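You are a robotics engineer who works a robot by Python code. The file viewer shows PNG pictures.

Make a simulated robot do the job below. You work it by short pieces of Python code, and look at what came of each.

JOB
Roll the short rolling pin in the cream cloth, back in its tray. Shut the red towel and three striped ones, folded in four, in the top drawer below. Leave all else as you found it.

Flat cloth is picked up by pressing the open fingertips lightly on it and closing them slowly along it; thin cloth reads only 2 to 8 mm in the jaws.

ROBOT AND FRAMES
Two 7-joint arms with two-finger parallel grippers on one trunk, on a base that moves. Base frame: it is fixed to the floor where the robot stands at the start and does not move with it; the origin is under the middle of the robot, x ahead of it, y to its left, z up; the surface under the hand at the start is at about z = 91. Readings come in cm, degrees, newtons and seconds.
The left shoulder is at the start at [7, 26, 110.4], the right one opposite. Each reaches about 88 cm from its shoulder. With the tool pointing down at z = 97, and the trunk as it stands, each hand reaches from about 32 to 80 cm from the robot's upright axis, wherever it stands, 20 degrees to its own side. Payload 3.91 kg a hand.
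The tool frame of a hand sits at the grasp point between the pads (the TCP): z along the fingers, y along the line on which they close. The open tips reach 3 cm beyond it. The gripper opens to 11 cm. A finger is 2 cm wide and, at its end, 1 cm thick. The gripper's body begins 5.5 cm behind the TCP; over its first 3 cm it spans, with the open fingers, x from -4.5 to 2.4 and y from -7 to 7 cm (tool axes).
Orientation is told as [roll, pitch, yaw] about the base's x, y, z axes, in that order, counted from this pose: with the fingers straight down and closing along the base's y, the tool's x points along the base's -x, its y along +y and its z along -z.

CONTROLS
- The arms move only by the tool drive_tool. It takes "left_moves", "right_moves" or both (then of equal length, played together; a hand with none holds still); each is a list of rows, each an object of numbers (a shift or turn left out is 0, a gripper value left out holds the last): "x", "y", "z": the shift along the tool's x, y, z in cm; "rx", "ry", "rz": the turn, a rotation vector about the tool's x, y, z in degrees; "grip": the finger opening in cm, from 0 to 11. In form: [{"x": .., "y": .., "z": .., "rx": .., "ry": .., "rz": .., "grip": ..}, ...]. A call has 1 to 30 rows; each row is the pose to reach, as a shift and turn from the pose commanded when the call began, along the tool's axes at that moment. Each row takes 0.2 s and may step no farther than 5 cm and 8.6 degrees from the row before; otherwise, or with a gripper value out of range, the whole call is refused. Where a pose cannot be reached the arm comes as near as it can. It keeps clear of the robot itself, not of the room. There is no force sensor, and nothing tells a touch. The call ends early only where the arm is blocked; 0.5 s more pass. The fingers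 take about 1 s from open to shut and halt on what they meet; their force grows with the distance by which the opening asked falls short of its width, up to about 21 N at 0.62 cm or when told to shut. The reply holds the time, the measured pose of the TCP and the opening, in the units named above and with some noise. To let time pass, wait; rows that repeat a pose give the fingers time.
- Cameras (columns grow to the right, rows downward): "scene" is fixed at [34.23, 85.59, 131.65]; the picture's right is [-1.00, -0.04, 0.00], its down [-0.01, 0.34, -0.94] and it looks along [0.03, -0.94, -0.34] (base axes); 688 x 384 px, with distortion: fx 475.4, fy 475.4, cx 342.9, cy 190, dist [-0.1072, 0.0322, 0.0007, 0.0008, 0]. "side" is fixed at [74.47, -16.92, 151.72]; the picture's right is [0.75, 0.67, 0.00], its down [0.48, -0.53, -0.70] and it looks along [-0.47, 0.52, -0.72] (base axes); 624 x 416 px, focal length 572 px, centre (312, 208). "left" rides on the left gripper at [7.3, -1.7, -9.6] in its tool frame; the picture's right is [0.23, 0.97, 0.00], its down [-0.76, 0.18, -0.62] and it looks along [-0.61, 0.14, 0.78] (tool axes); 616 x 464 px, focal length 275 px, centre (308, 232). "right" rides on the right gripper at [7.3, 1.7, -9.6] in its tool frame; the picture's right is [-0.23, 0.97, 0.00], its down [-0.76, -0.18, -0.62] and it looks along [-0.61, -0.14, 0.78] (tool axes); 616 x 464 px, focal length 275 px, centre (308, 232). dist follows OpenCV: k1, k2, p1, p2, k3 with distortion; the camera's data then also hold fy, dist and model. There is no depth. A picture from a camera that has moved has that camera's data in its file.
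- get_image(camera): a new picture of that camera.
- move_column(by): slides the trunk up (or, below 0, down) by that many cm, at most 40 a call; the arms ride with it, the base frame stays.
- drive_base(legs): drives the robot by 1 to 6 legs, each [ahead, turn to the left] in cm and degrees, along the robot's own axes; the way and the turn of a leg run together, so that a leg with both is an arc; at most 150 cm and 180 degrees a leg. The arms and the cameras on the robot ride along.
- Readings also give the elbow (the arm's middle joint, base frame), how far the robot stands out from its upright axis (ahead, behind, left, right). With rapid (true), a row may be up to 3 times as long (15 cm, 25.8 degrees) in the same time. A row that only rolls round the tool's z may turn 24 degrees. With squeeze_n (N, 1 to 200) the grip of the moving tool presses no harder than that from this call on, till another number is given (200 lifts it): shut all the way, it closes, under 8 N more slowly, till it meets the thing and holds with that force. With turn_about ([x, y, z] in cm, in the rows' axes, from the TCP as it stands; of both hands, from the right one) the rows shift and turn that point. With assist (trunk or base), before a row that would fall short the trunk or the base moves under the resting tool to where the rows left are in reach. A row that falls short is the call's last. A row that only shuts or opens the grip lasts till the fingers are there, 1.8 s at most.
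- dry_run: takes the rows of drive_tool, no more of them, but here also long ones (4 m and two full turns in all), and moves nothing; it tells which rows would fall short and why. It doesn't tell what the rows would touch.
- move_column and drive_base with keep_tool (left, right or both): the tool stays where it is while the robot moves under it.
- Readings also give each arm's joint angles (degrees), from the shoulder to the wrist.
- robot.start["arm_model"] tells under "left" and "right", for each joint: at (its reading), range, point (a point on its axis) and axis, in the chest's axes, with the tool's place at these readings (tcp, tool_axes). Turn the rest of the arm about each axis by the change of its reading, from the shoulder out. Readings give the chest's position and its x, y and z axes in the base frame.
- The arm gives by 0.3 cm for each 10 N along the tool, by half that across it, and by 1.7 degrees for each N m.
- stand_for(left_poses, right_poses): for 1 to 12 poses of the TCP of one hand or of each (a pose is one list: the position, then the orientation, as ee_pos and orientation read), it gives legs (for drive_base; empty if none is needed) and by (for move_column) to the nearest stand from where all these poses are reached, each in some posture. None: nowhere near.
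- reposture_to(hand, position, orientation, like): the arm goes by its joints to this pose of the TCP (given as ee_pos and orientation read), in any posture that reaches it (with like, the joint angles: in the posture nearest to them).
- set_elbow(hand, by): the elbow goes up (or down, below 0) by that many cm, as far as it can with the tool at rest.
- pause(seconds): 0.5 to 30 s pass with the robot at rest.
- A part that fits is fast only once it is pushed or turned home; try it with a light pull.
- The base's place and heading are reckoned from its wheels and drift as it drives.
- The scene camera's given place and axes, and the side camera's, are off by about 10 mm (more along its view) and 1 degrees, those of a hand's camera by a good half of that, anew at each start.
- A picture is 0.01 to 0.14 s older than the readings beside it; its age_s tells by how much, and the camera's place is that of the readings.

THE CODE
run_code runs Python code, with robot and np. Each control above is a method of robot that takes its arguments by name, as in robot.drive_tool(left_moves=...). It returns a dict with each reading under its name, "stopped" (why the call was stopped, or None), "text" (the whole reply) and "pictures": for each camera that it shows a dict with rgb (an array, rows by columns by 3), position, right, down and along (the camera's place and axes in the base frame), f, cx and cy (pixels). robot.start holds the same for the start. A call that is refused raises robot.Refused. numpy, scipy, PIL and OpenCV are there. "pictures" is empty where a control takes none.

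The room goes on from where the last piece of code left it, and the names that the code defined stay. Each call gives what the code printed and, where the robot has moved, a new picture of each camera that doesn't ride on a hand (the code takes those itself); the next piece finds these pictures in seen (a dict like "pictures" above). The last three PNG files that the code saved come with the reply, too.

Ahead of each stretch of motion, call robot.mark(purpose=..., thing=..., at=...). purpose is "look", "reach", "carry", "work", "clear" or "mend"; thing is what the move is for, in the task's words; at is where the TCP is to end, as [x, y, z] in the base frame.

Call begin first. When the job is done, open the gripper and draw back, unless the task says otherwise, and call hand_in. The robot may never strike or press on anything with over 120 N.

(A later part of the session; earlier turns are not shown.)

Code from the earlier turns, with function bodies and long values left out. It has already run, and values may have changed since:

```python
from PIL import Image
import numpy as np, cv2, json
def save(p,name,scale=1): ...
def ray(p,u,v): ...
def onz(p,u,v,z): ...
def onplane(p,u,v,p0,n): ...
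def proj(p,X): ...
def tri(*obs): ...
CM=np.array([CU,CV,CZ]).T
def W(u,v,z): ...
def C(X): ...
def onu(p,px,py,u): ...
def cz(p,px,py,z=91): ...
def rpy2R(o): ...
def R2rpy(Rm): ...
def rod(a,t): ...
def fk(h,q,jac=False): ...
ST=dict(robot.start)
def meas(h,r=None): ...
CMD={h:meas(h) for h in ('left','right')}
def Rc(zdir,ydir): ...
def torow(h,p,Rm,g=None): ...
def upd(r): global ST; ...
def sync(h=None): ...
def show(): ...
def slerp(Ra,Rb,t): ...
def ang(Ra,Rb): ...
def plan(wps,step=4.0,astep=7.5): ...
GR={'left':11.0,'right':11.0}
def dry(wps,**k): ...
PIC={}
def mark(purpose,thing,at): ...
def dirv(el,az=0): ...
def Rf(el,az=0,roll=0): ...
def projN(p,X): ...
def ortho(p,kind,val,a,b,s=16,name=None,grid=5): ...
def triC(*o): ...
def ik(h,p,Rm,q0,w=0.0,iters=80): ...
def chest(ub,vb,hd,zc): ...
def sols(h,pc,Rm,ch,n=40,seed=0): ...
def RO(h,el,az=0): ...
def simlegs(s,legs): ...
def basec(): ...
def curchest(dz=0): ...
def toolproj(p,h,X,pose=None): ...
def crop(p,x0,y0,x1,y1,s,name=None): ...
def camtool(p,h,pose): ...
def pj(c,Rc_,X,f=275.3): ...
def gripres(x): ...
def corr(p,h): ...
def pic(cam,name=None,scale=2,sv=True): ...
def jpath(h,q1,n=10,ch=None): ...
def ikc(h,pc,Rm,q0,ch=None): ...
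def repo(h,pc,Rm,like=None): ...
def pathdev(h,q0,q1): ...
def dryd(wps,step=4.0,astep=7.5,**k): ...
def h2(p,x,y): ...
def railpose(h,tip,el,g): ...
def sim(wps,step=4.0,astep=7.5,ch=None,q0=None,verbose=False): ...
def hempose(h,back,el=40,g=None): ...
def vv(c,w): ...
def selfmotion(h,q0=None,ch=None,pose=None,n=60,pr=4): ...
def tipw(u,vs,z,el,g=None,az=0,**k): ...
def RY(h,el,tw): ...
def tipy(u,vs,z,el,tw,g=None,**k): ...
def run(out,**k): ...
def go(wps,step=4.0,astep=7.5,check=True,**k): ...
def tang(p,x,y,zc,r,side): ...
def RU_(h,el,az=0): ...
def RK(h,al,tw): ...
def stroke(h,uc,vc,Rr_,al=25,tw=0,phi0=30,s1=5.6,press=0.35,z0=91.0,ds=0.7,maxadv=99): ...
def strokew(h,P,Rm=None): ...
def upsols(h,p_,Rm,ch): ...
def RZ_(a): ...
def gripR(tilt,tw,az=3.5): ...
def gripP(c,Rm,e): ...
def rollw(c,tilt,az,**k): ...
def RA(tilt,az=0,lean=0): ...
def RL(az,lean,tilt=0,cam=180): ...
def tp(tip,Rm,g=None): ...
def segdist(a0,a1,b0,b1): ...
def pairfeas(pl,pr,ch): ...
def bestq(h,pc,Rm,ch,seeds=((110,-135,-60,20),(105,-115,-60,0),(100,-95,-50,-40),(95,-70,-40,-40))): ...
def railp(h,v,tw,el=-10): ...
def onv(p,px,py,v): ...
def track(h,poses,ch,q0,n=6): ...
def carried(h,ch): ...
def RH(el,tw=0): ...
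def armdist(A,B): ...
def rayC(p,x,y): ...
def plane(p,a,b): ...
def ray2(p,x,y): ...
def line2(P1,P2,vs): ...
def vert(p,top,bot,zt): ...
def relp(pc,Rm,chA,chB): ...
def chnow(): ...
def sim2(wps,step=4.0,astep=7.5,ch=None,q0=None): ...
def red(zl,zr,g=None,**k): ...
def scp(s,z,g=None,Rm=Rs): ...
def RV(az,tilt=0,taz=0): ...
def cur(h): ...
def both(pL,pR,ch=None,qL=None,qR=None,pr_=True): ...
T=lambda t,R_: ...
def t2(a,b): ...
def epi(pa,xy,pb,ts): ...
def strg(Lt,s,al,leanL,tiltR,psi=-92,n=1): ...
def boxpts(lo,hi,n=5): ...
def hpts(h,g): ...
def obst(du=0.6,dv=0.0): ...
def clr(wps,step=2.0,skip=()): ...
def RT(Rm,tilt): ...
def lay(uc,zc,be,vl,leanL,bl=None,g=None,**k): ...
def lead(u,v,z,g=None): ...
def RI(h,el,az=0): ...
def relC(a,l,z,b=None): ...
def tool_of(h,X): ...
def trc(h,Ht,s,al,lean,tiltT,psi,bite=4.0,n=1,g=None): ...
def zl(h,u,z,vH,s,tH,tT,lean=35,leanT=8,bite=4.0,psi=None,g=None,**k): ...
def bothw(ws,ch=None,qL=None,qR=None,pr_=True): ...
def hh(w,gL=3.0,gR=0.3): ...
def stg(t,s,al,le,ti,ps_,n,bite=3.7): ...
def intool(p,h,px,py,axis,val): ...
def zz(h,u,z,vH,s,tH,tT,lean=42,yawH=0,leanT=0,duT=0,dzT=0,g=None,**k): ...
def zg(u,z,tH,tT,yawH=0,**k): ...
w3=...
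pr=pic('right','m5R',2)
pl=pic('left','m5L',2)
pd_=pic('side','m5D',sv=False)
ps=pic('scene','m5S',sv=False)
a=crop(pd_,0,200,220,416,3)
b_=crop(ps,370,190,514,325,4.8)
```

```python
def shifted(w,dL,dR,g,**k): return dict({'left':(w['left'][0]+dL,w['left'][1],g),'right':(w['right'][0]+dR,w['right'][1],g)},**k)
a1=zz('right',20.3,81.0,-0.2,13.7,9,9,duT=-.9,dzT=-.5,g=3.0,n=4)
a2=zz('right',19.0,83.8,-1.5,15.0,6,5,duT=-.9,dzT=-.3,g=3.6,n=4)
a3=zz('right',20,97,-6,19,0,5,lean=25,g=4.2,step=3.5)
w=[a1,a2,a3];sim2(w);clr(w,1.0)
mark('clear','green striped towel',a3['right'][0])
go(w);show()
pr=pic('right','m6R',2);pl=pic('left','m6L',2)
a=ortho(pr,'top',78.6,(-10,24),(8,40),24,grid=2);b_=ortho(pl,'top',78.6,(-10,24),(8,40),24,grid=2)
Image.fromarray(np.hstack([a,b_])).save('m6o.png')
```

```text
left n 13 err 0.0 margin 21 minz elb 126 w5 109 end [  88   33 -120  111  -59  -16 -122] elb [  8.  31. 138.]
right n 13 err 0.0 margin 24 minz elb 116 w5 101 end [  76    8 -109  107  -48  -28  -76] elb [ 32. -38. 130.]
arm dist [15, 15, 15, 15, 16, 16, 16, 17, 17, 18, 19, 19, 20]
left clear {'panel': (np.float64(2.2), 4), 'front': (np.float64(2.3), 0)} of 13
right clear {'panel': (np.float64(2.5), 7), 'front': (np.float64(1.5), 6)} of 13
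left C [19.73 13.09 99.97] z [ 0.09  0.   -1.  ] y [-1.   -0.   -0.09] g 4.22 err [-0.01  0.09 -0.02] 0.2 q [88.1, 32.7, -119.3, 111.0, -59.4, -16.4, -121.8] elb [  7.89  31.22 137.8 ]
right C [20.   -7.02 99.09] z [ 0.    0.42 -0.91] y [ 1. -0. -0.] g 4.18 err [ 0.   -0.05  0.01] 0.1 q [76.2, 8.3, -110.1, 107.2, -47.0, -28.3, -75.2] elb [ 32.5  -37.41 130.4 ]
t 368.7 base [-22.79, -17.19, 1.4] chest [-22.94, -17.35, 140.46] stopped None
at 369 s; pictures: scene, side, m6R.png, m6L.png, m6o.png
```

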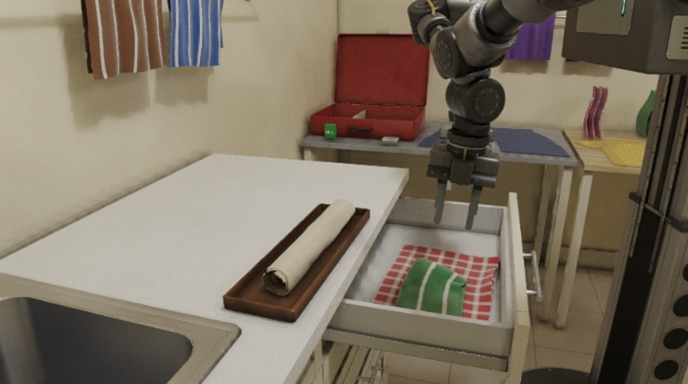

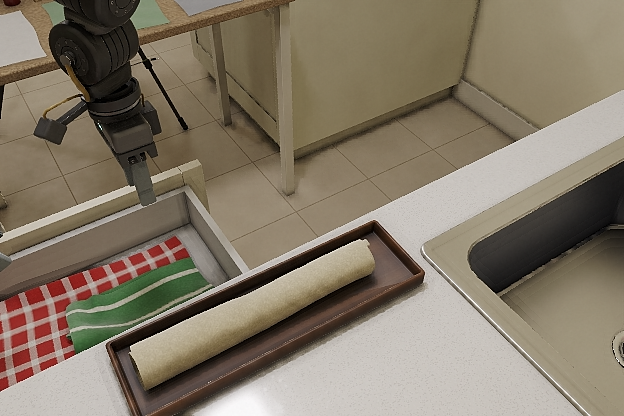

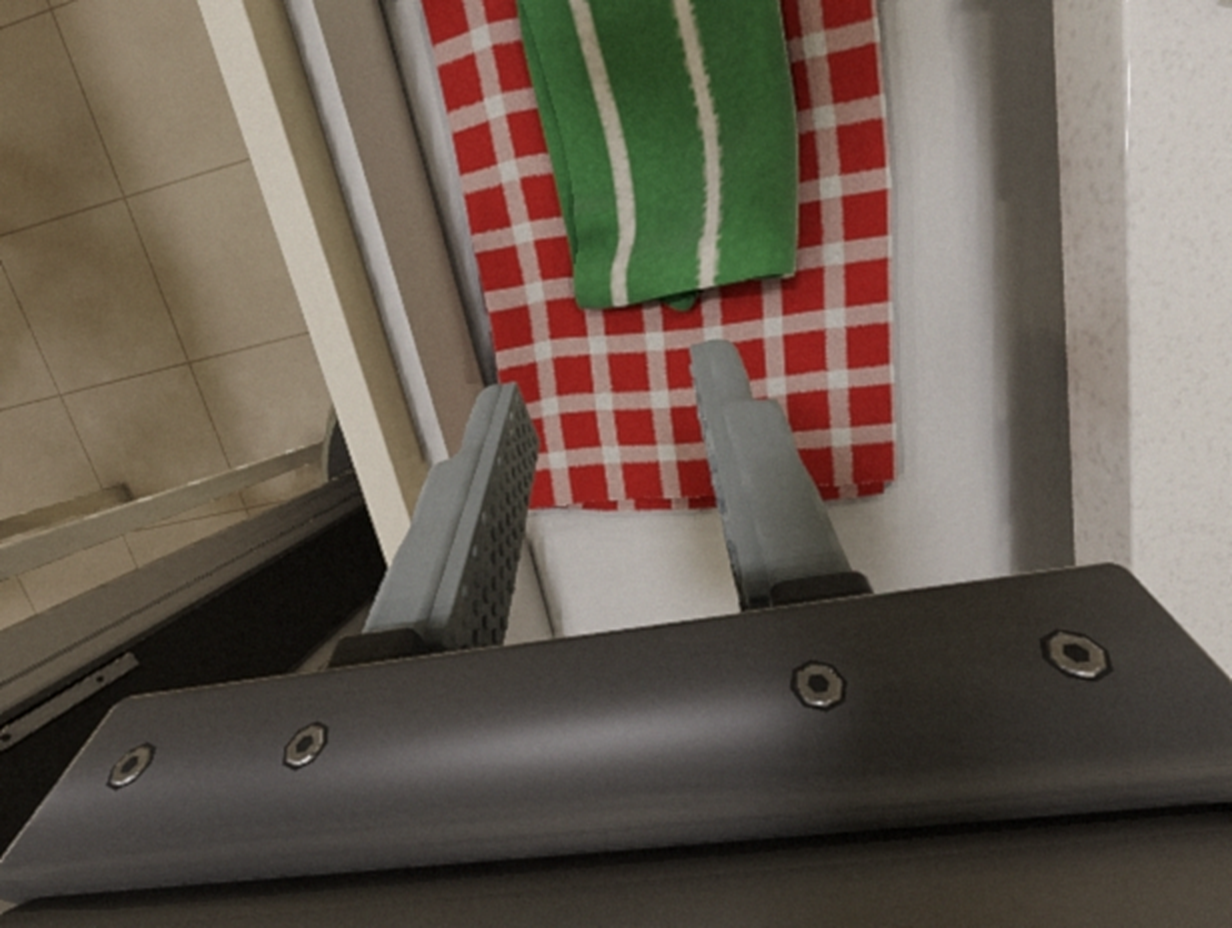

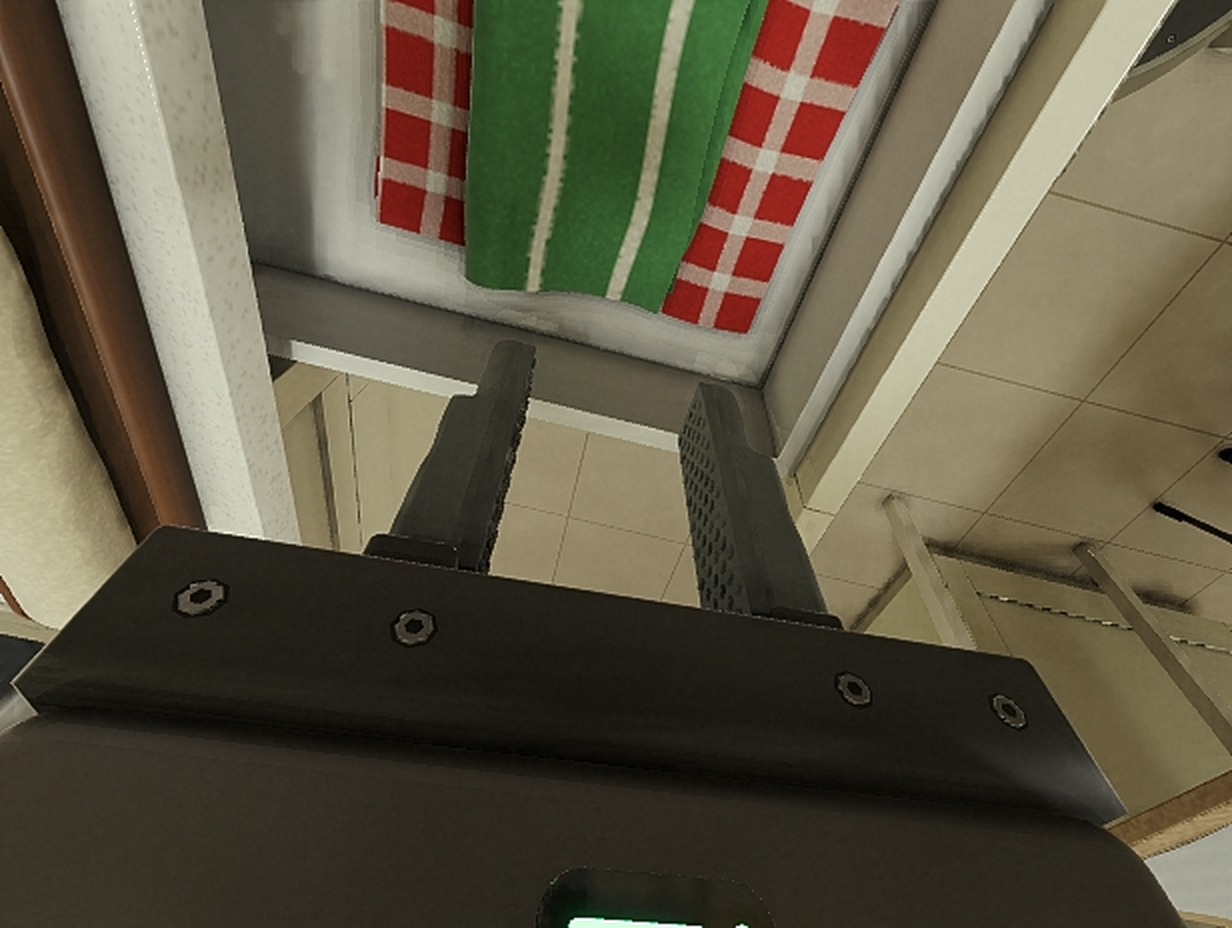

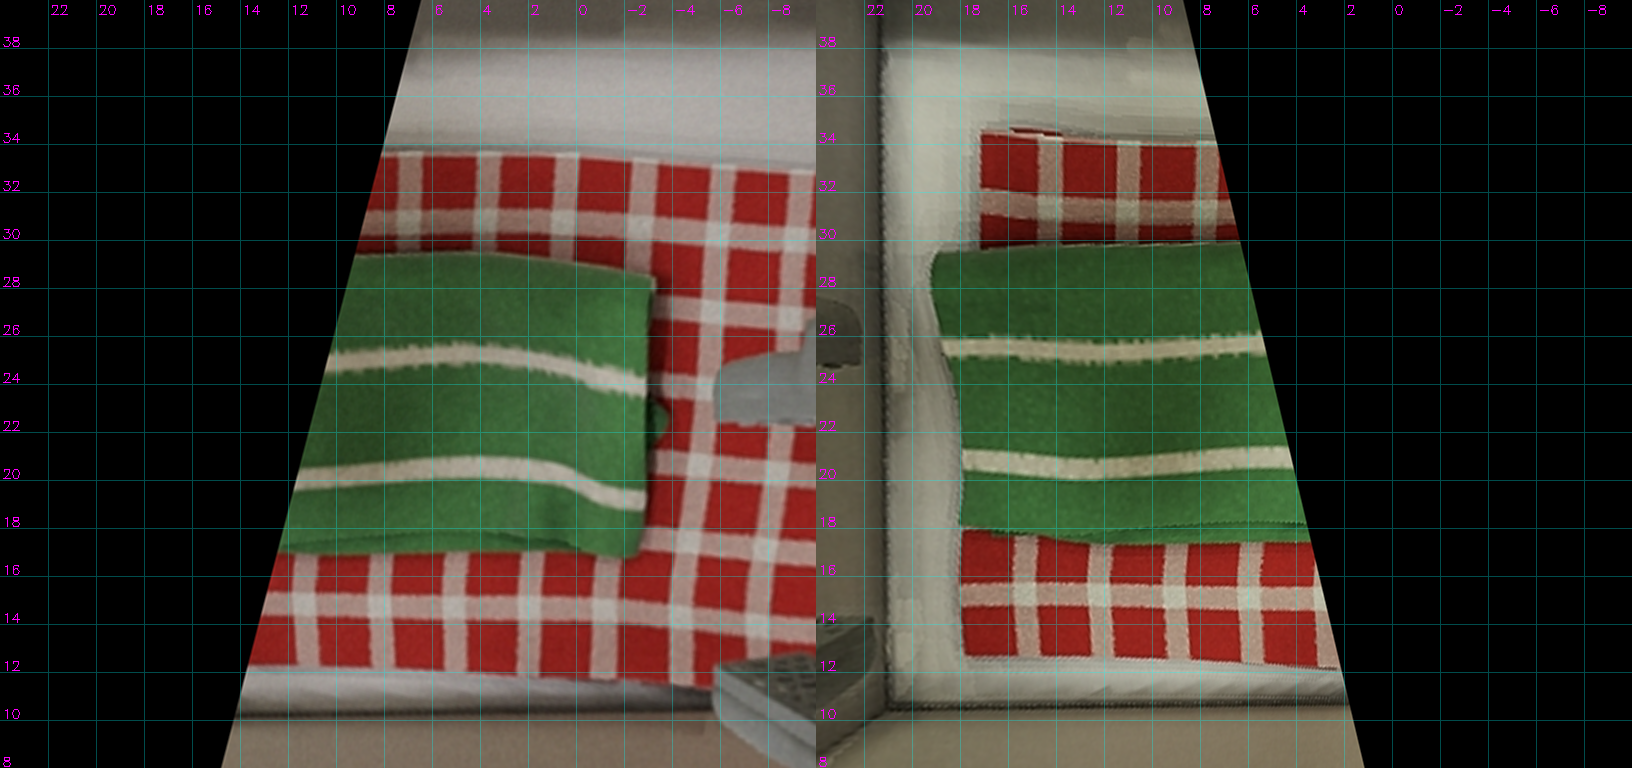

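```python
ps=pic('scene','n0S',sv=False);crop(ps,70,0,240,90,7,'n0c')
b0=basec();bA=simlegs(b0,[[22,0]]);print(bA)
chA=chest(*bA,140.4);chB=chnow()
for EL_ in(-38,-48,-55):
    dd=dirv(EL_);rl=np.array([91.2,-13.8,140]);R_=RI('right',EL_)
    pre=rl-14.5*dd;pB=relp(pre,R_,chA,chB)
    m,e,P,Q=track('right',[cur('right'),(np.array([32,-18,122]),slerp(cur('right')[1],pB[1],.45)),pB],chB,ST['right_joint angles'])
    print(EL_,'up',round(m),round(e,1),Q[-1])
    m,e,P,Q2=track('right',[(pre,R_),(rl-1.3*dd,R_)],chA,Q[-1]);print('  in',round(m),round(e,1),Q2[-1])
    m,e,P,Q3=track('right',[(rl-1.3*dd,R_),(np.array([79,-14,148]),RI('right',EL_-4)),(np.array([67,-14,146]),RI('right',-62,8)),(np.array([55,-14,136]),RI('right',-78,18))],chA,Q2[-1]);print('  out',round(m),round(e,1),Q3[-1])
print(relC(43,5,114,bA),relC(44,-10,117,bA))
```

```text
[  3.65 -16.27  16.8 ]
-38 up 5 0.0 [ 128.   11. -112.   67.  -74.   -9. -110.]
  in 15 0.0 [ 114.    4. -120.   39.  -59.   -4. -126.]
  out 0 0.0 [126.  19. -98. 108. -82.  22. -92.]
-48 up 6 0.0 [ 128.    1. -120.   40.  -75.   12. -126.]
  in 0 4.9 [ 112.   -7. -147.   19.  -50.   38. -115.]
  out 0 0.0 [126.  19. -98. 108. -82.  22. -92.]
-55 up 0 9.1 [ 128.   -9. -147.   27.  -56.   55. -116.]
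  in 0 17.6 [ 115.   -8. -147.   18.  -32.   60.  -97.]
  out 0 8.2 [ 130.   19. -105.  109.  -76.   24.  -91.]
[ 43.37   0.95 114.  ] [ 48.67 -13.12 117.  ]
at 369 s; pictures: n0c.png
```

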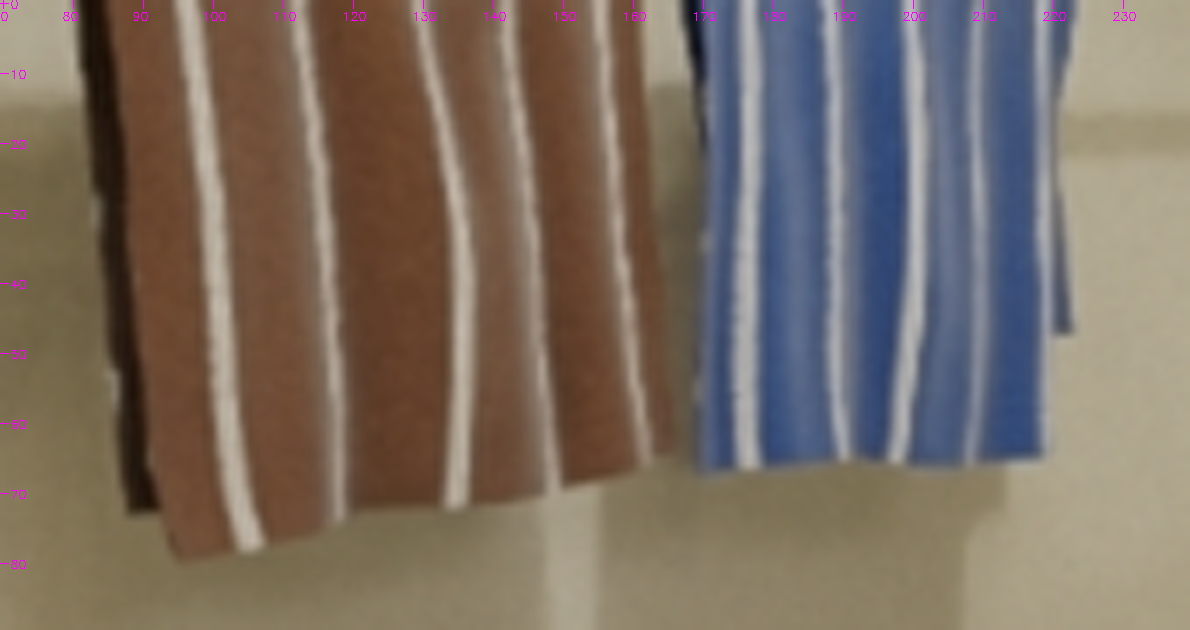

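```python
a=crop(PIC['k2S'],150,0,280,90,6);b_=crop(ps,150,0,280,90,6);Image.fromarray(np.hstack([a,b_])).save('n0d.png')
print(onu(ps,169.5,66.5,90).round(1),onu(ps,219,64.5,90).round(1),onu(ps,222.5,46.5,91.5).round(1),onu(ps,165,64,90).round(1),onu(ps,95,79,90).round(1),onu(ps,87.5,72,91.5).round(1))
for EL_ in(-30,-38):
    dd=dirv(EL_);rl=np.array([91.2,-13.8,140]);R_=RI('right',EL_)
    pre=rl-14.5*dd;pB=relp(pre,R_,chA,chB)
    for mid in [(np.array([36,-18,120]),RI('right',-60,10)),(np.array([42,-20,122]),RI('right',-55,10))]:
        m,e,P,Q=track('right',[cur('right'),mid,pB],chB,ST['right_joint angles'])
        print(EL_,'up',round(m),round(e,1),Q[-1],pB[0].round())
    m,e,P,Q2=track('right',[(pre,R_),(rl-1.3*dd,R_)],chA,Q[-1]);print('  in',round(m),round(e,1),Q2[-1])
    m,e,P,Q3=track('right',[(rl-1.3*dd,R_),(np.array([79,-14,146]),RI('right',EL_,5)),(np.array([67,-14,142]),RI('right',-50,15)),(np.array([56,-14,133]),RI('right',-72,25))],chA,Q2[-1]);print('  out',round(m),round(e,1),Q3[-1])
```

```text
[ 90.  -12.6 121.1] [ 90.  -36.4 119.5] [ 91.5 -41.6 124.5] [ 90.  -10.9 121.9] [ 90.   12.9 121. ] [ 91.5  13.2 122.5]
-30 up 4 0.0 [ 127.   13. -112.   80.  -74.  -21. -101.] [ 58. -20. 147.]
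-30 up 7 0.0 [ 127.   13. -112.   80.  -74.  -21. -101.] [ 58. -20. 147.]
  in 16 0.0 [ 115.    9. -118.   52.  -55.  -18. -120.]
  out 5 0.0 [ 123.   22. -100.  115.  -78.   11.  -95.]
-38 up 5 0.0 [ 128.   11. -112.   67.  -74.   -9. -110.] [ 59. -20. 149.]
-38 up 7 0.0 [ 128.   11. -112.   67.  -74.   -9. -110.] [ 59. -20. 149.]
  in 15 0.0 [ 114.    4. -120.   39.  -59.   -4. -126.]
  out 5 0.0 [ 123.   22. -100.  115.  -78.   11.  -95.]
at 369 s; pictures: n0d.png
```

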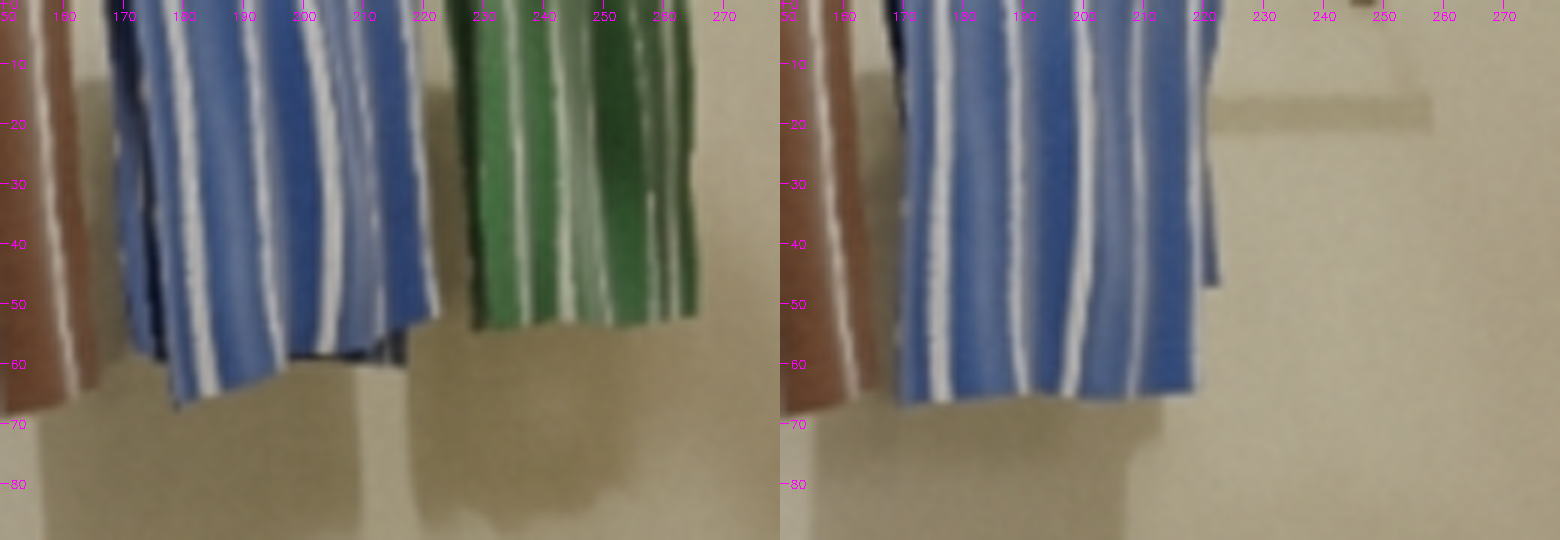

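```python
EL=-40;d=dirv(EL);rail=np.array([91.2,-13.8,140]);Rg=RI('right',EL)
pre=rail-14.5*d;pB=relp(pre,Rg,chA,chB);hd=basec()[2]
Lw=(relC(43,5,114.6),RV(hd-79,78,hd-79),4.2)
w=[{'right':(np.array([40,-19,121.]),RI('right',-58,10),4.5),'left':(relC(43,12,109),slerp(cur('left')[1],Lw[1],.5),4.2)},{'right':(pB[0],pB[1],4.5),'left':Lw}]
sim2(w,step=4.5,astep=8);clr(w)
mark('reach','blue striped towel',pre)
go(w,step=4.5,astep=8)
r=upd(robot.drive_base(legs=[[22,0]]));sync();print(r['stopped'],basec());show()
pr=pic('right','n1R',2)
```

```text
left n 16 err 0.0 margin 21 minz elb 127 w5 120 end [  61   48  -96  121    0    1 -122] elb [ -3.  36. 127.]
right n 16 err 0.0 margin 7 minz elb 134 w5 126 end [ 128   10 -113   63  -74   -6 -113] elb [ 27. -40. 163.]
arm dist [20, 21, 22, 23, 25, 27, 29, 31, 33, 35, 38, 41, 43, 46, 49, 52]
left clear {} of 35
right clear {} of 35
None [  3.09 -16.4   17.1 ]
left C [ 43.27   0.95 114.5 ] z [ 0.45 -0.87 -0.21] y [-0.89 -0.46  0.  ] g 4.22 err [0. 0. 0.] 0.0 q [61.4, 47.9, -96.6, 121.5, 0.1, 1.4, -121.8] elb [ 17.72  42.22 126.9 ]
right C [ 80.17 -13.89 149.21] z [ 0.76  0.   -0.65] y [ 0.65 -0.    0.76] g 4.48 err [0. 0. 0.] 0.0 q [131.0, 8.6, -119.9, 64.4, -69.7, -0.6, -109.6] elb [ 46.8  -33.58 164.1 ]
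t 375.3 base [-1.38, -16.63, 1.7] chest [-0.93, -16.88, 140.42] stopped None
at 375 s; pictures: scene, side, n1R.png
```

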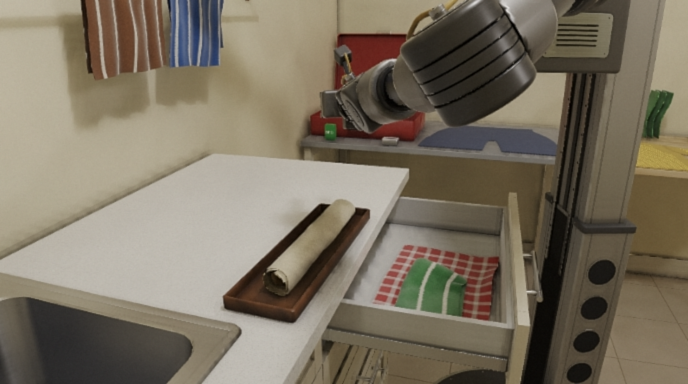

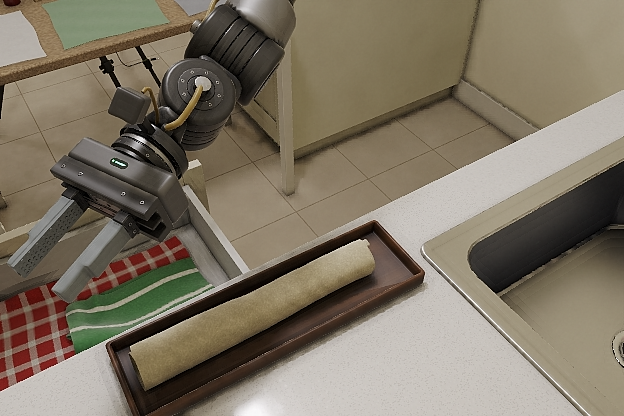

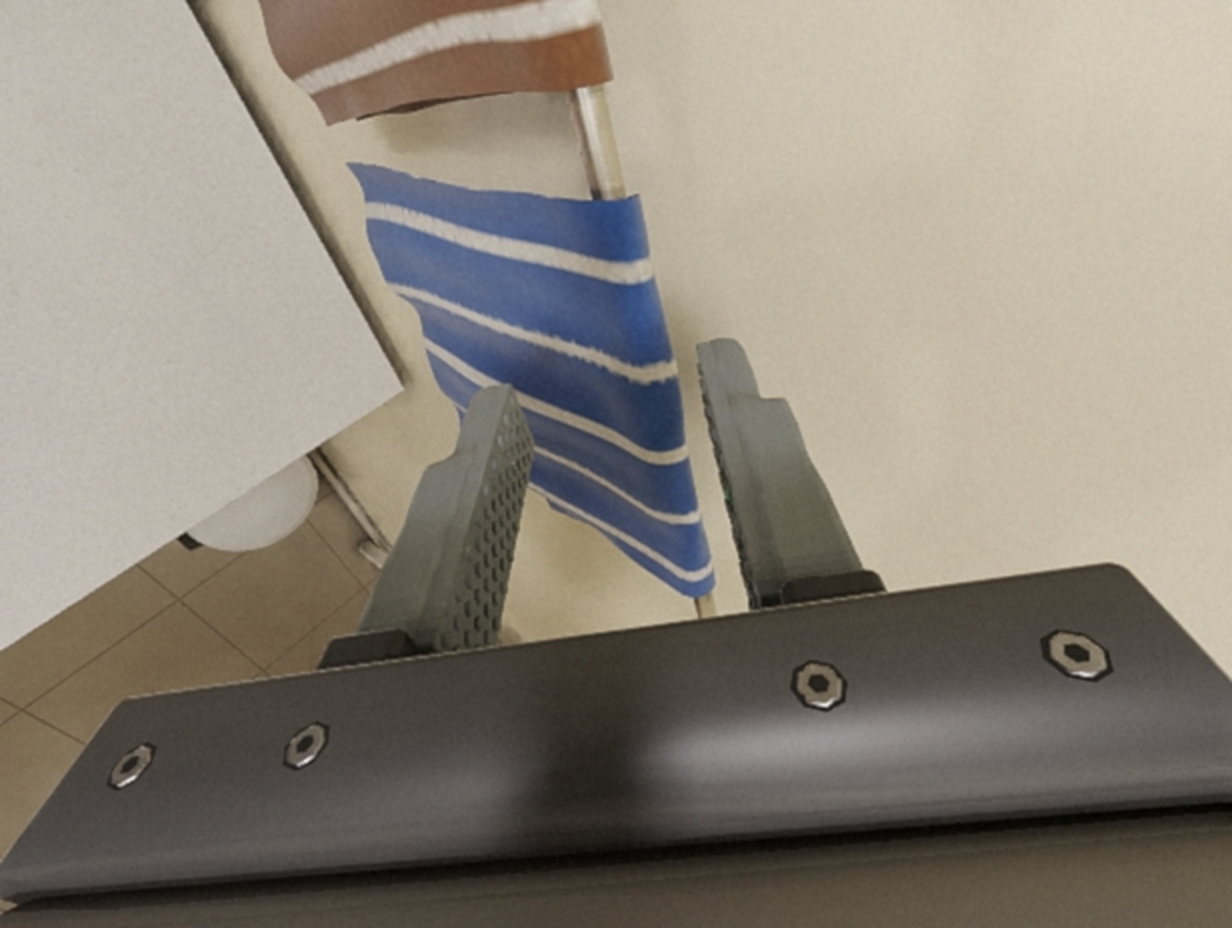

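```python
crop(pr,150,25,340,125,8,'n1c')
for px in [(294.5,47),(299.5,72),(304,96),(353,303)]:
    print(px,cz(pr,*px,140).round(2))
for px in [(319,97.5),(304,100),(290,99.5),(173,81.5)]:
    print('blue',px,onu(pr,*px,90.3).round(2))
for px,u in [((163.5,62),90.3),((179,59.5),91.3),((295,42.5),90.3)]:
    print('brown',px,onu(pr,*px,u).round(2))
```

```text
(294.5, 47) [ 91.42  -8.6  140.  ]
(299.5, 72) [ 91.37 -10.18 140.  ]
(304, 96) [ 91.28 -11.83 140.  ]
(353, 303) [ 91.8  -39.15 140.  ]
blue (319, 97.5) [ 90.3  -11.7  142.34]
blue (304, 100) [ 90.3  -11.83 140.85]
blue (290, 99.5) [ 90.3  -11.75 139.4 ]
blue (173, 81.5) [ 90.3   -9.37 121.64]
brown (163.5, 62) [ 90.3   -7.45 121.62]
brown (179, 59.5) [ 91.3   -7.62 123.2 ]
brown (295, 42.5) [ 90.3   -8.25 141.21]
at 375 s; pictures: n1c.png
```

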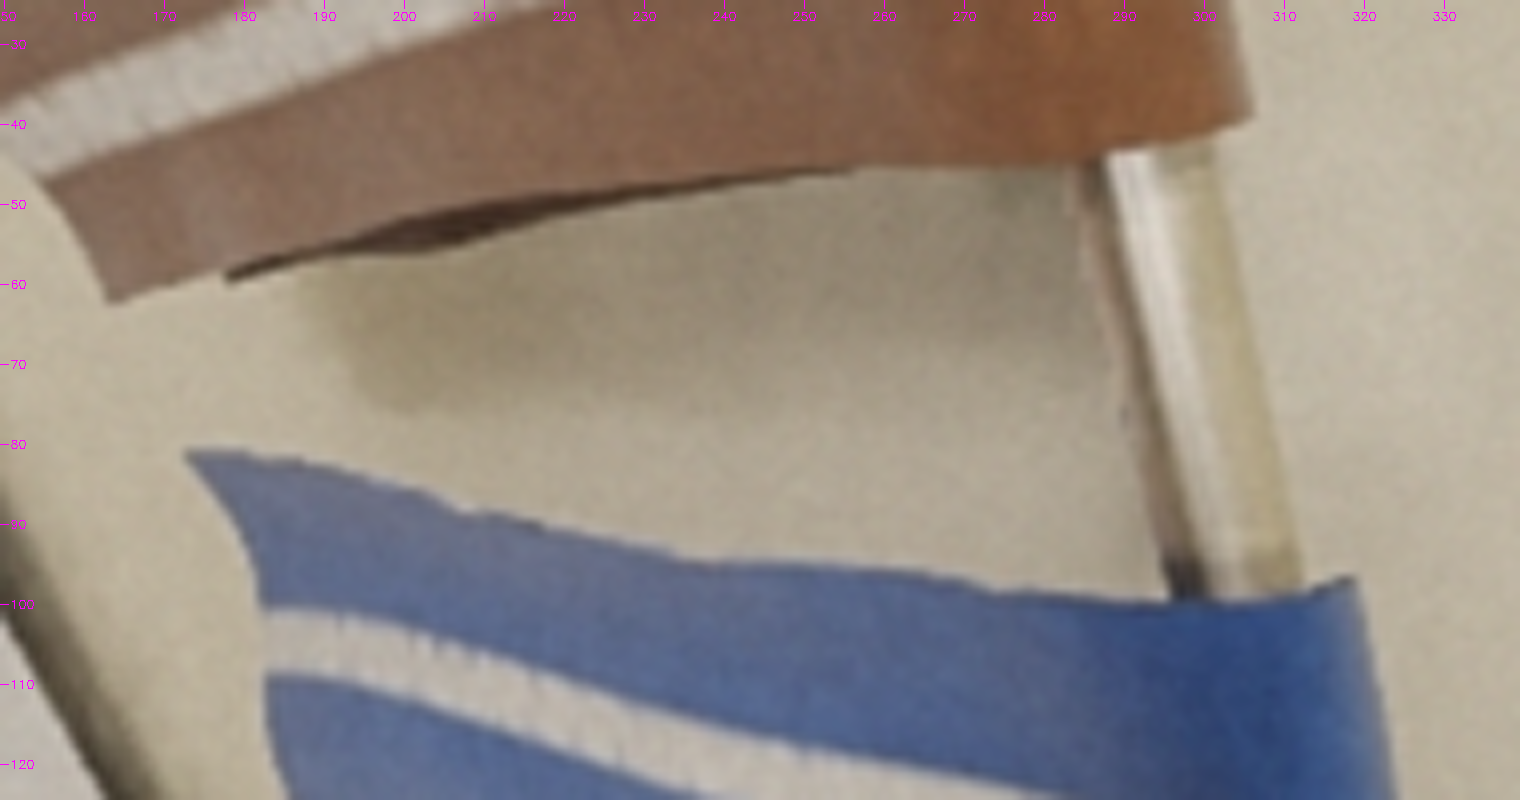

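```python
rail=np.array([91.33,-13.9,140.]);tipg=rail+1.8*d
w=[{'right':tp(tipg-4.5*d,Rg,4.5)},{'right':tp(tipg,Rg),'step':1.5}]
sim2(w);print(dryd(w))
mark('reach','blue striped towel',tp(tipg,Rg)[0])
go(w);show()
pr=pic('right','n2R',2)
```

```text
left n 6 err 0.0 margin 22 minz elb 127 w5 120 end [  61   48  -97  122    0    1 -122] elb [ 18.  42. 127.]
right n 6 err 0.0 margin 17 minz elb 155 w5 158 end [ 115    1 -129   35  -57    5 -123] elb [ 51. -28. 155.]
arm dist [52, 53, 53, 52, 51, 50]
(6, 'every row is in reach')
left C [ 43.07   0.91 114.59] z [ 0.45 -0.87 -0.2 ] y [-0.89 -0.46  0.  ] g 4.22 err [-0.2  -0.04  0.09] 0.1 q [61.4, 47.9, -96.6, 121.5, 0.1, 1.4, -121.8] elb [ 17.72  42.22 126.9 ]
right C [ 90.19 -13.99 140.92] z [ 0.77 -0.   -0.64] y [0.64 0.   0.77] g 4.48 err [-0.22 -0.09  0.15] 0.2 q [115.3, 1.3, -128.7, 35.2, -56.8, 5.2, -122.7] elb [ 50.76 -27.61 154.8 ]
t 377.0 base [-1.39, -16.63, 1.7] chest [-1.17, -16.87, 140.42] stopped None
at 378 s; pictures: scene, side, n2R.png
```

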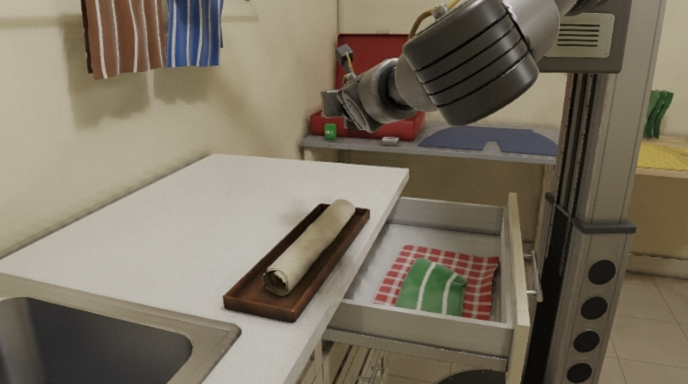

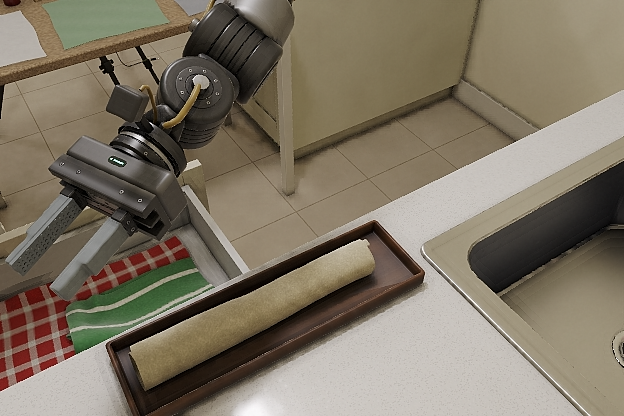

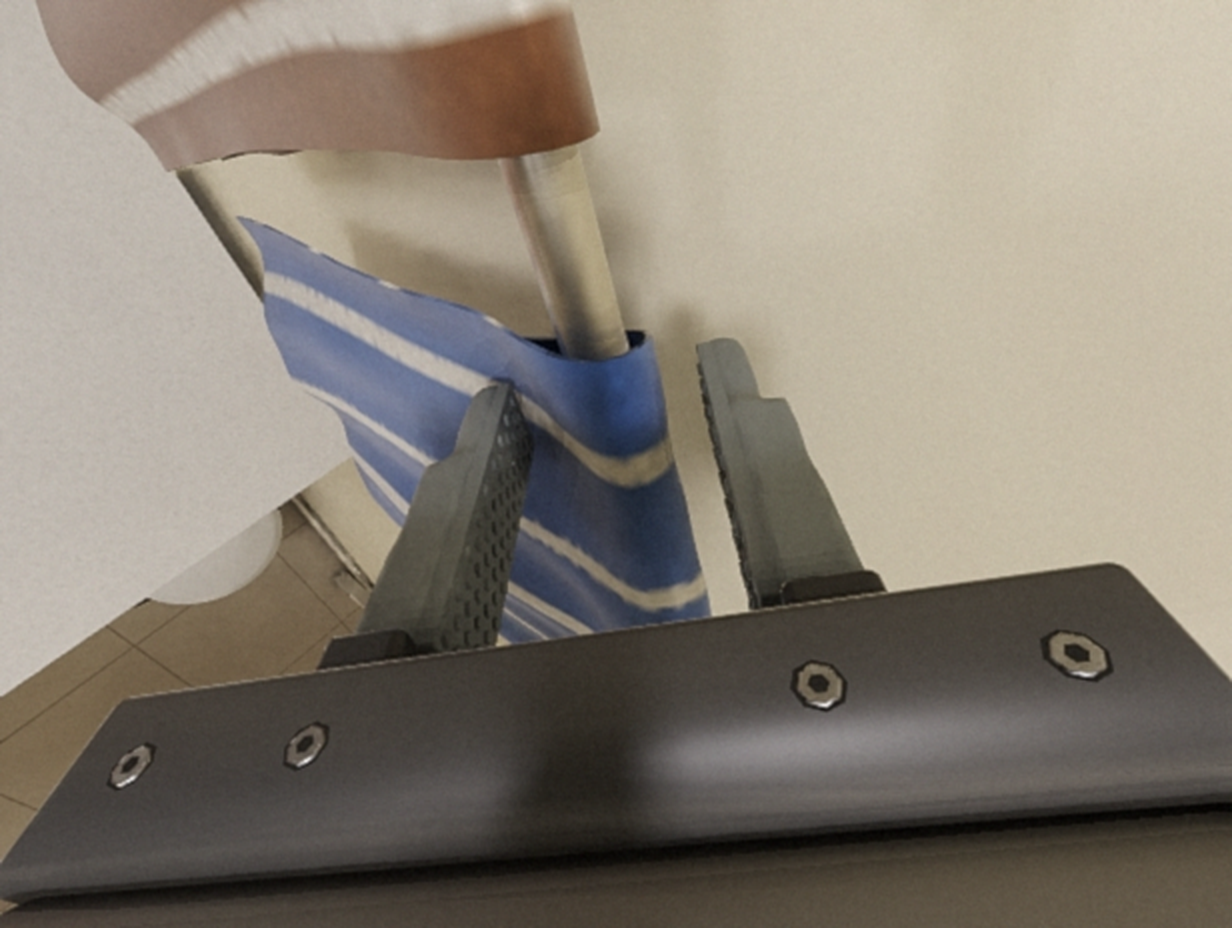

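```python
r=upd(robot.drive_tool(right_moves=[{'grip':0}],squeeze_n=8));GR['right']=0
g=ST['right_gripper_width'];print(g);pic('right','n3R',2)
if 1.5<g<1.8:
    p0=C(CMD['right'][0])
    w=[{'right':(p0-1.0*d,Rg,None),'step':0.5},{'right':(p0-3.8*d,Rg,None),'step':0.2}]
    mark('carry','blue striped towel',p0-3.8*d)
    go(w);show()
    pr=pic('right','n4R',2);crop(pr,260,120,350,240,9,'n4c')
```

```text
1.66
left C [ 43.05   0.88 114.6 ] z [ 0.45 -0.87 -0.2 ] y [-0.89 -0.46  0.  ] g 4.22 err [-0.22 -0.07  0.1 ] 0.2 q [61.4, 47.9, -96.6, 121.5, 0.1, 1.4, -121.8] elb [ 17.72  42.22 126.9 ]
right C [ 87.24 -13.95 143.41] z [ 0.77 -0.   -0.64] y [ 0.64 -0.    0.77] g 0.3 err [-0.26 -0.05  0.2 ] 0.2 q [120.6, 4.7, -125.1, 47.0, -60.6, 0.9, -118.2] elb [ 49.89 -30.13 158.2 ]
t 386.3 base [-1.39, -16.63, 1.7] chest [-1.2, -16.9, 140.42] stopped None
at 387 s; pictures: scene, side, n3R.png, n4R.png, n4c.png
```

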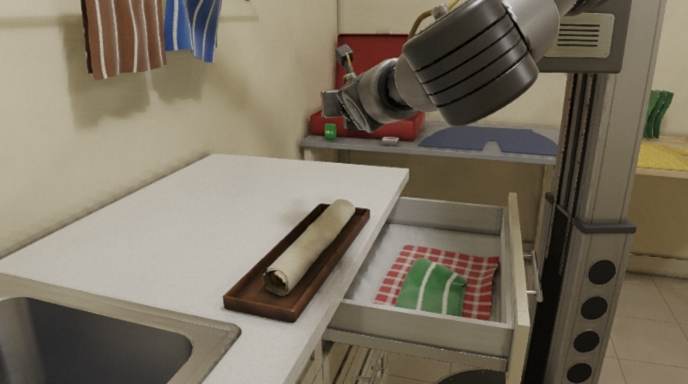

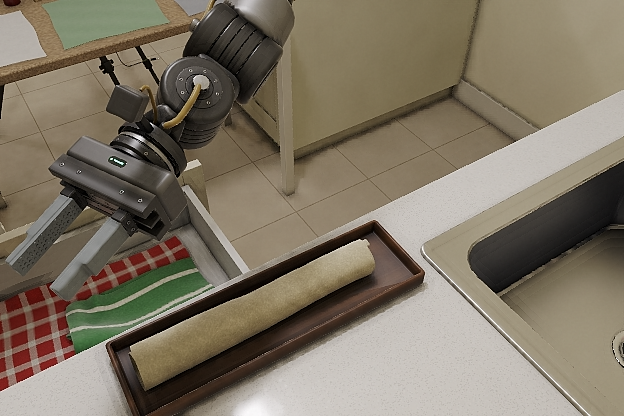

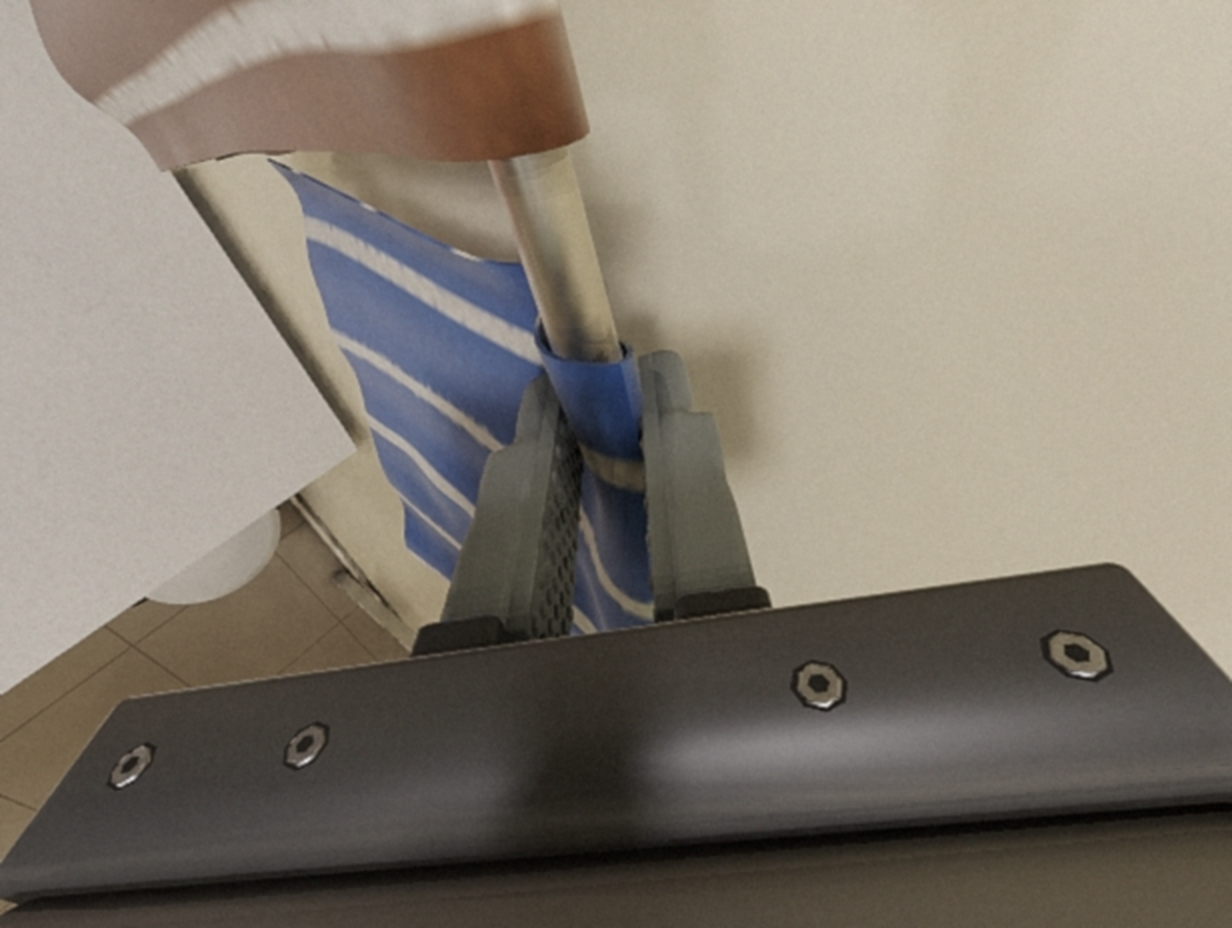

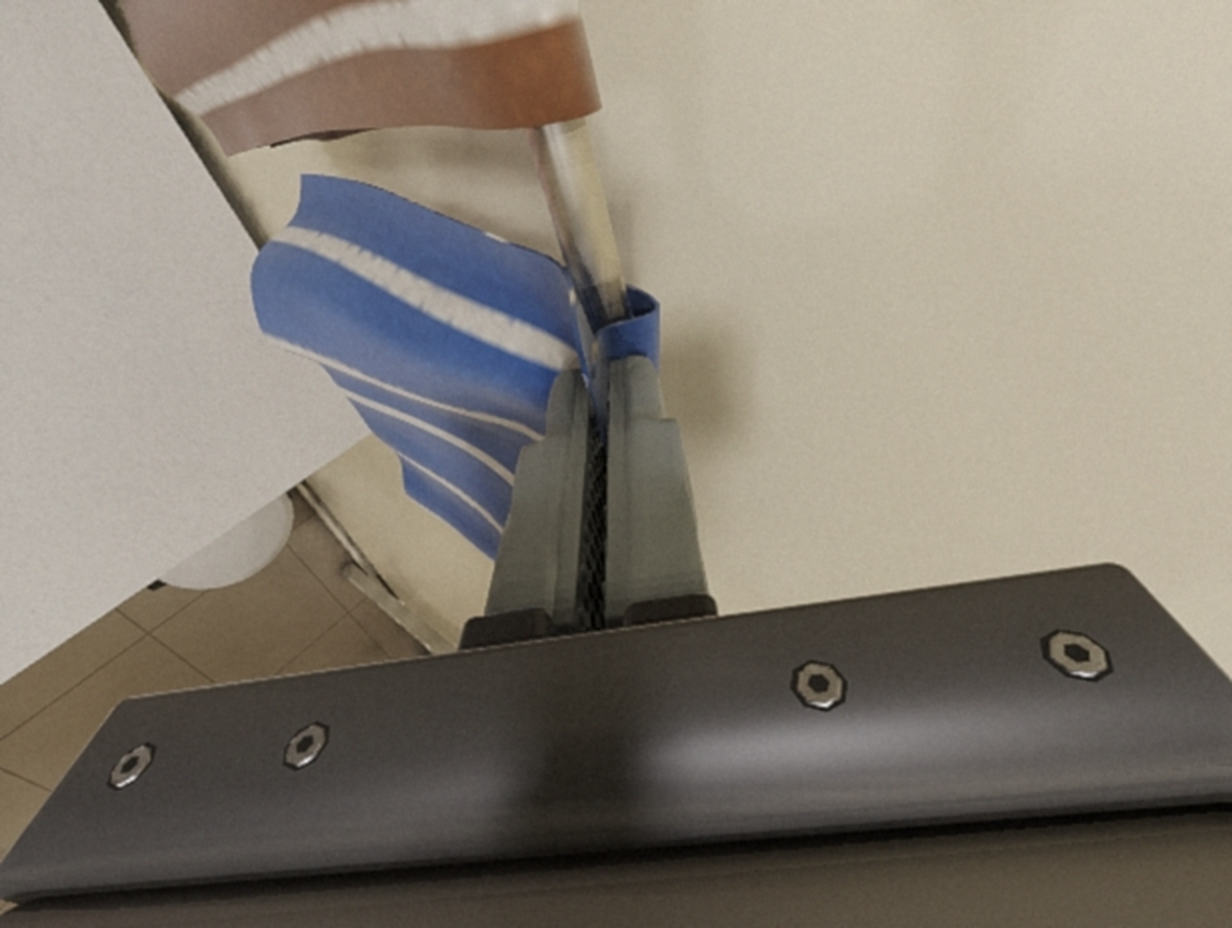

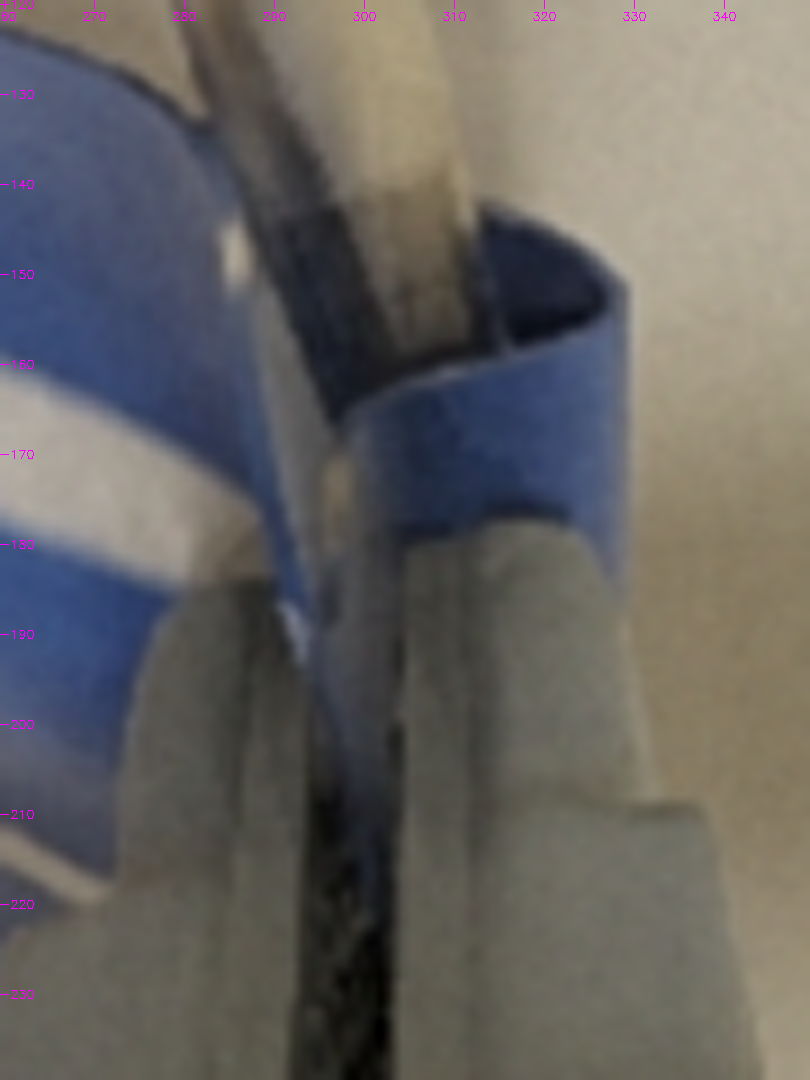

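```python
pull=[{'right':(np.array([79,-17,146.5]),RI('right',-41,4),None),'step':2.0},{'right':(np.array([67,-22,143]),RI('right',-54,11),None),'step':2.5},{'right':(np.array([56,-24,134]),RI('right',-74,18),None),'step':3}]
sim2(pull);print(dryd(pull))
r=upd(robot.drive_tool(right_moves=[{'grip':0}],squeeze_n=200))
mark('carry','blue striped towel',[56,-24,134])
ok=go(pull);print(ST['right_gripper_width'])
pic('right','n5R',2)
if ok and ST['right_gripper_width']>0.2:
    b=simlegs(basec(),[[-21.5,0]]);mark('carry','blue striped towel',relC(44,-10,120,b))
    r=upd(robot.drive_base(legs=[[-21.5,0]]));sync();print(r['stopped'],basec())
    b=basec();Ht=relC(44,-10,117);psi=b[2]+101
    w=[{'right':tp(Ht,RV(psi))}];sim2(w,step=3)
    go(w,step=3);show()
    pr=pic('right','n6R',sv=False);pl=pic('left','n6L',2);ps=pic('scene','n6S',sv=False)
    a=crop(pl,255,10,395,260,3.6);b_=crop(pr,235,50,385,230,5);c=crop(ps,390,55,490,205,6);Image.fromarray(np.hstack([a,b_,c])).save('n6c.png')
```

```text
left n 16 err 0.0 margin 22 minz elb 127 w5 120 end [  61   48  -97  122    0    1 -122] elb [ 18.  42. 127.]
right n 16 err 0.0 margin 9 minz elb 159 w5 159 end [ 133   34 -110  123  -74   16  -93] elb [ 47. -50. 162.]
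arm dist [52, 52, 52, 51, 51, 50, 48, 47, 46, 45, 44, 41, 39, 38, 36, 34]
(16, 'every row is in reach')
0.26
None [-17.36 -22.98  16.9 ]
left n 7 err 0.0 margin 22 minz elb 127 w5 120 end [  61   48  -97  122    0    1 -122] elb [ -2.  36. 127.]
right n 7 err 0.0 margin 16 minz elb 156 w5 147 end [ 117   13 -115  119  -62   15  -87] elb [ 32. -41. 156.]
arm dist [31, 29, 26, 23, 21, 18, 16]
left C [ 22.65  -5.62 114.58] z [ 0.45 -0.87 -0.2 ] y [-0.89 -0.46  0.  ] g 4.22 err [-0.35 -0.05  0.14] 0.2 q [61.4, 47.9, -96.6, 121.5, 0.2, 1.4, -121.8] elb [ -2.5   35.82 126.9 ]
right C [ 27.27 -19.82 120.12] z [ 0. -0. -1.] y [0.88 0.47 0.  ] g 0.26 err [-0.37 -0.07  0.12] 0.3 q [117.1, 12.7, -114.2, 119.3, -62.1, 14.5, -86.6] elb [ 31.19 -41.3  156.4 ]
t 398.1 base [-22.84, -17.54, 1.5] chest [-22.63, -17.53, 140.45] stopped None
at 401 s; pictures: scene, side, n5R.png, n6L.png, n6c.png
```

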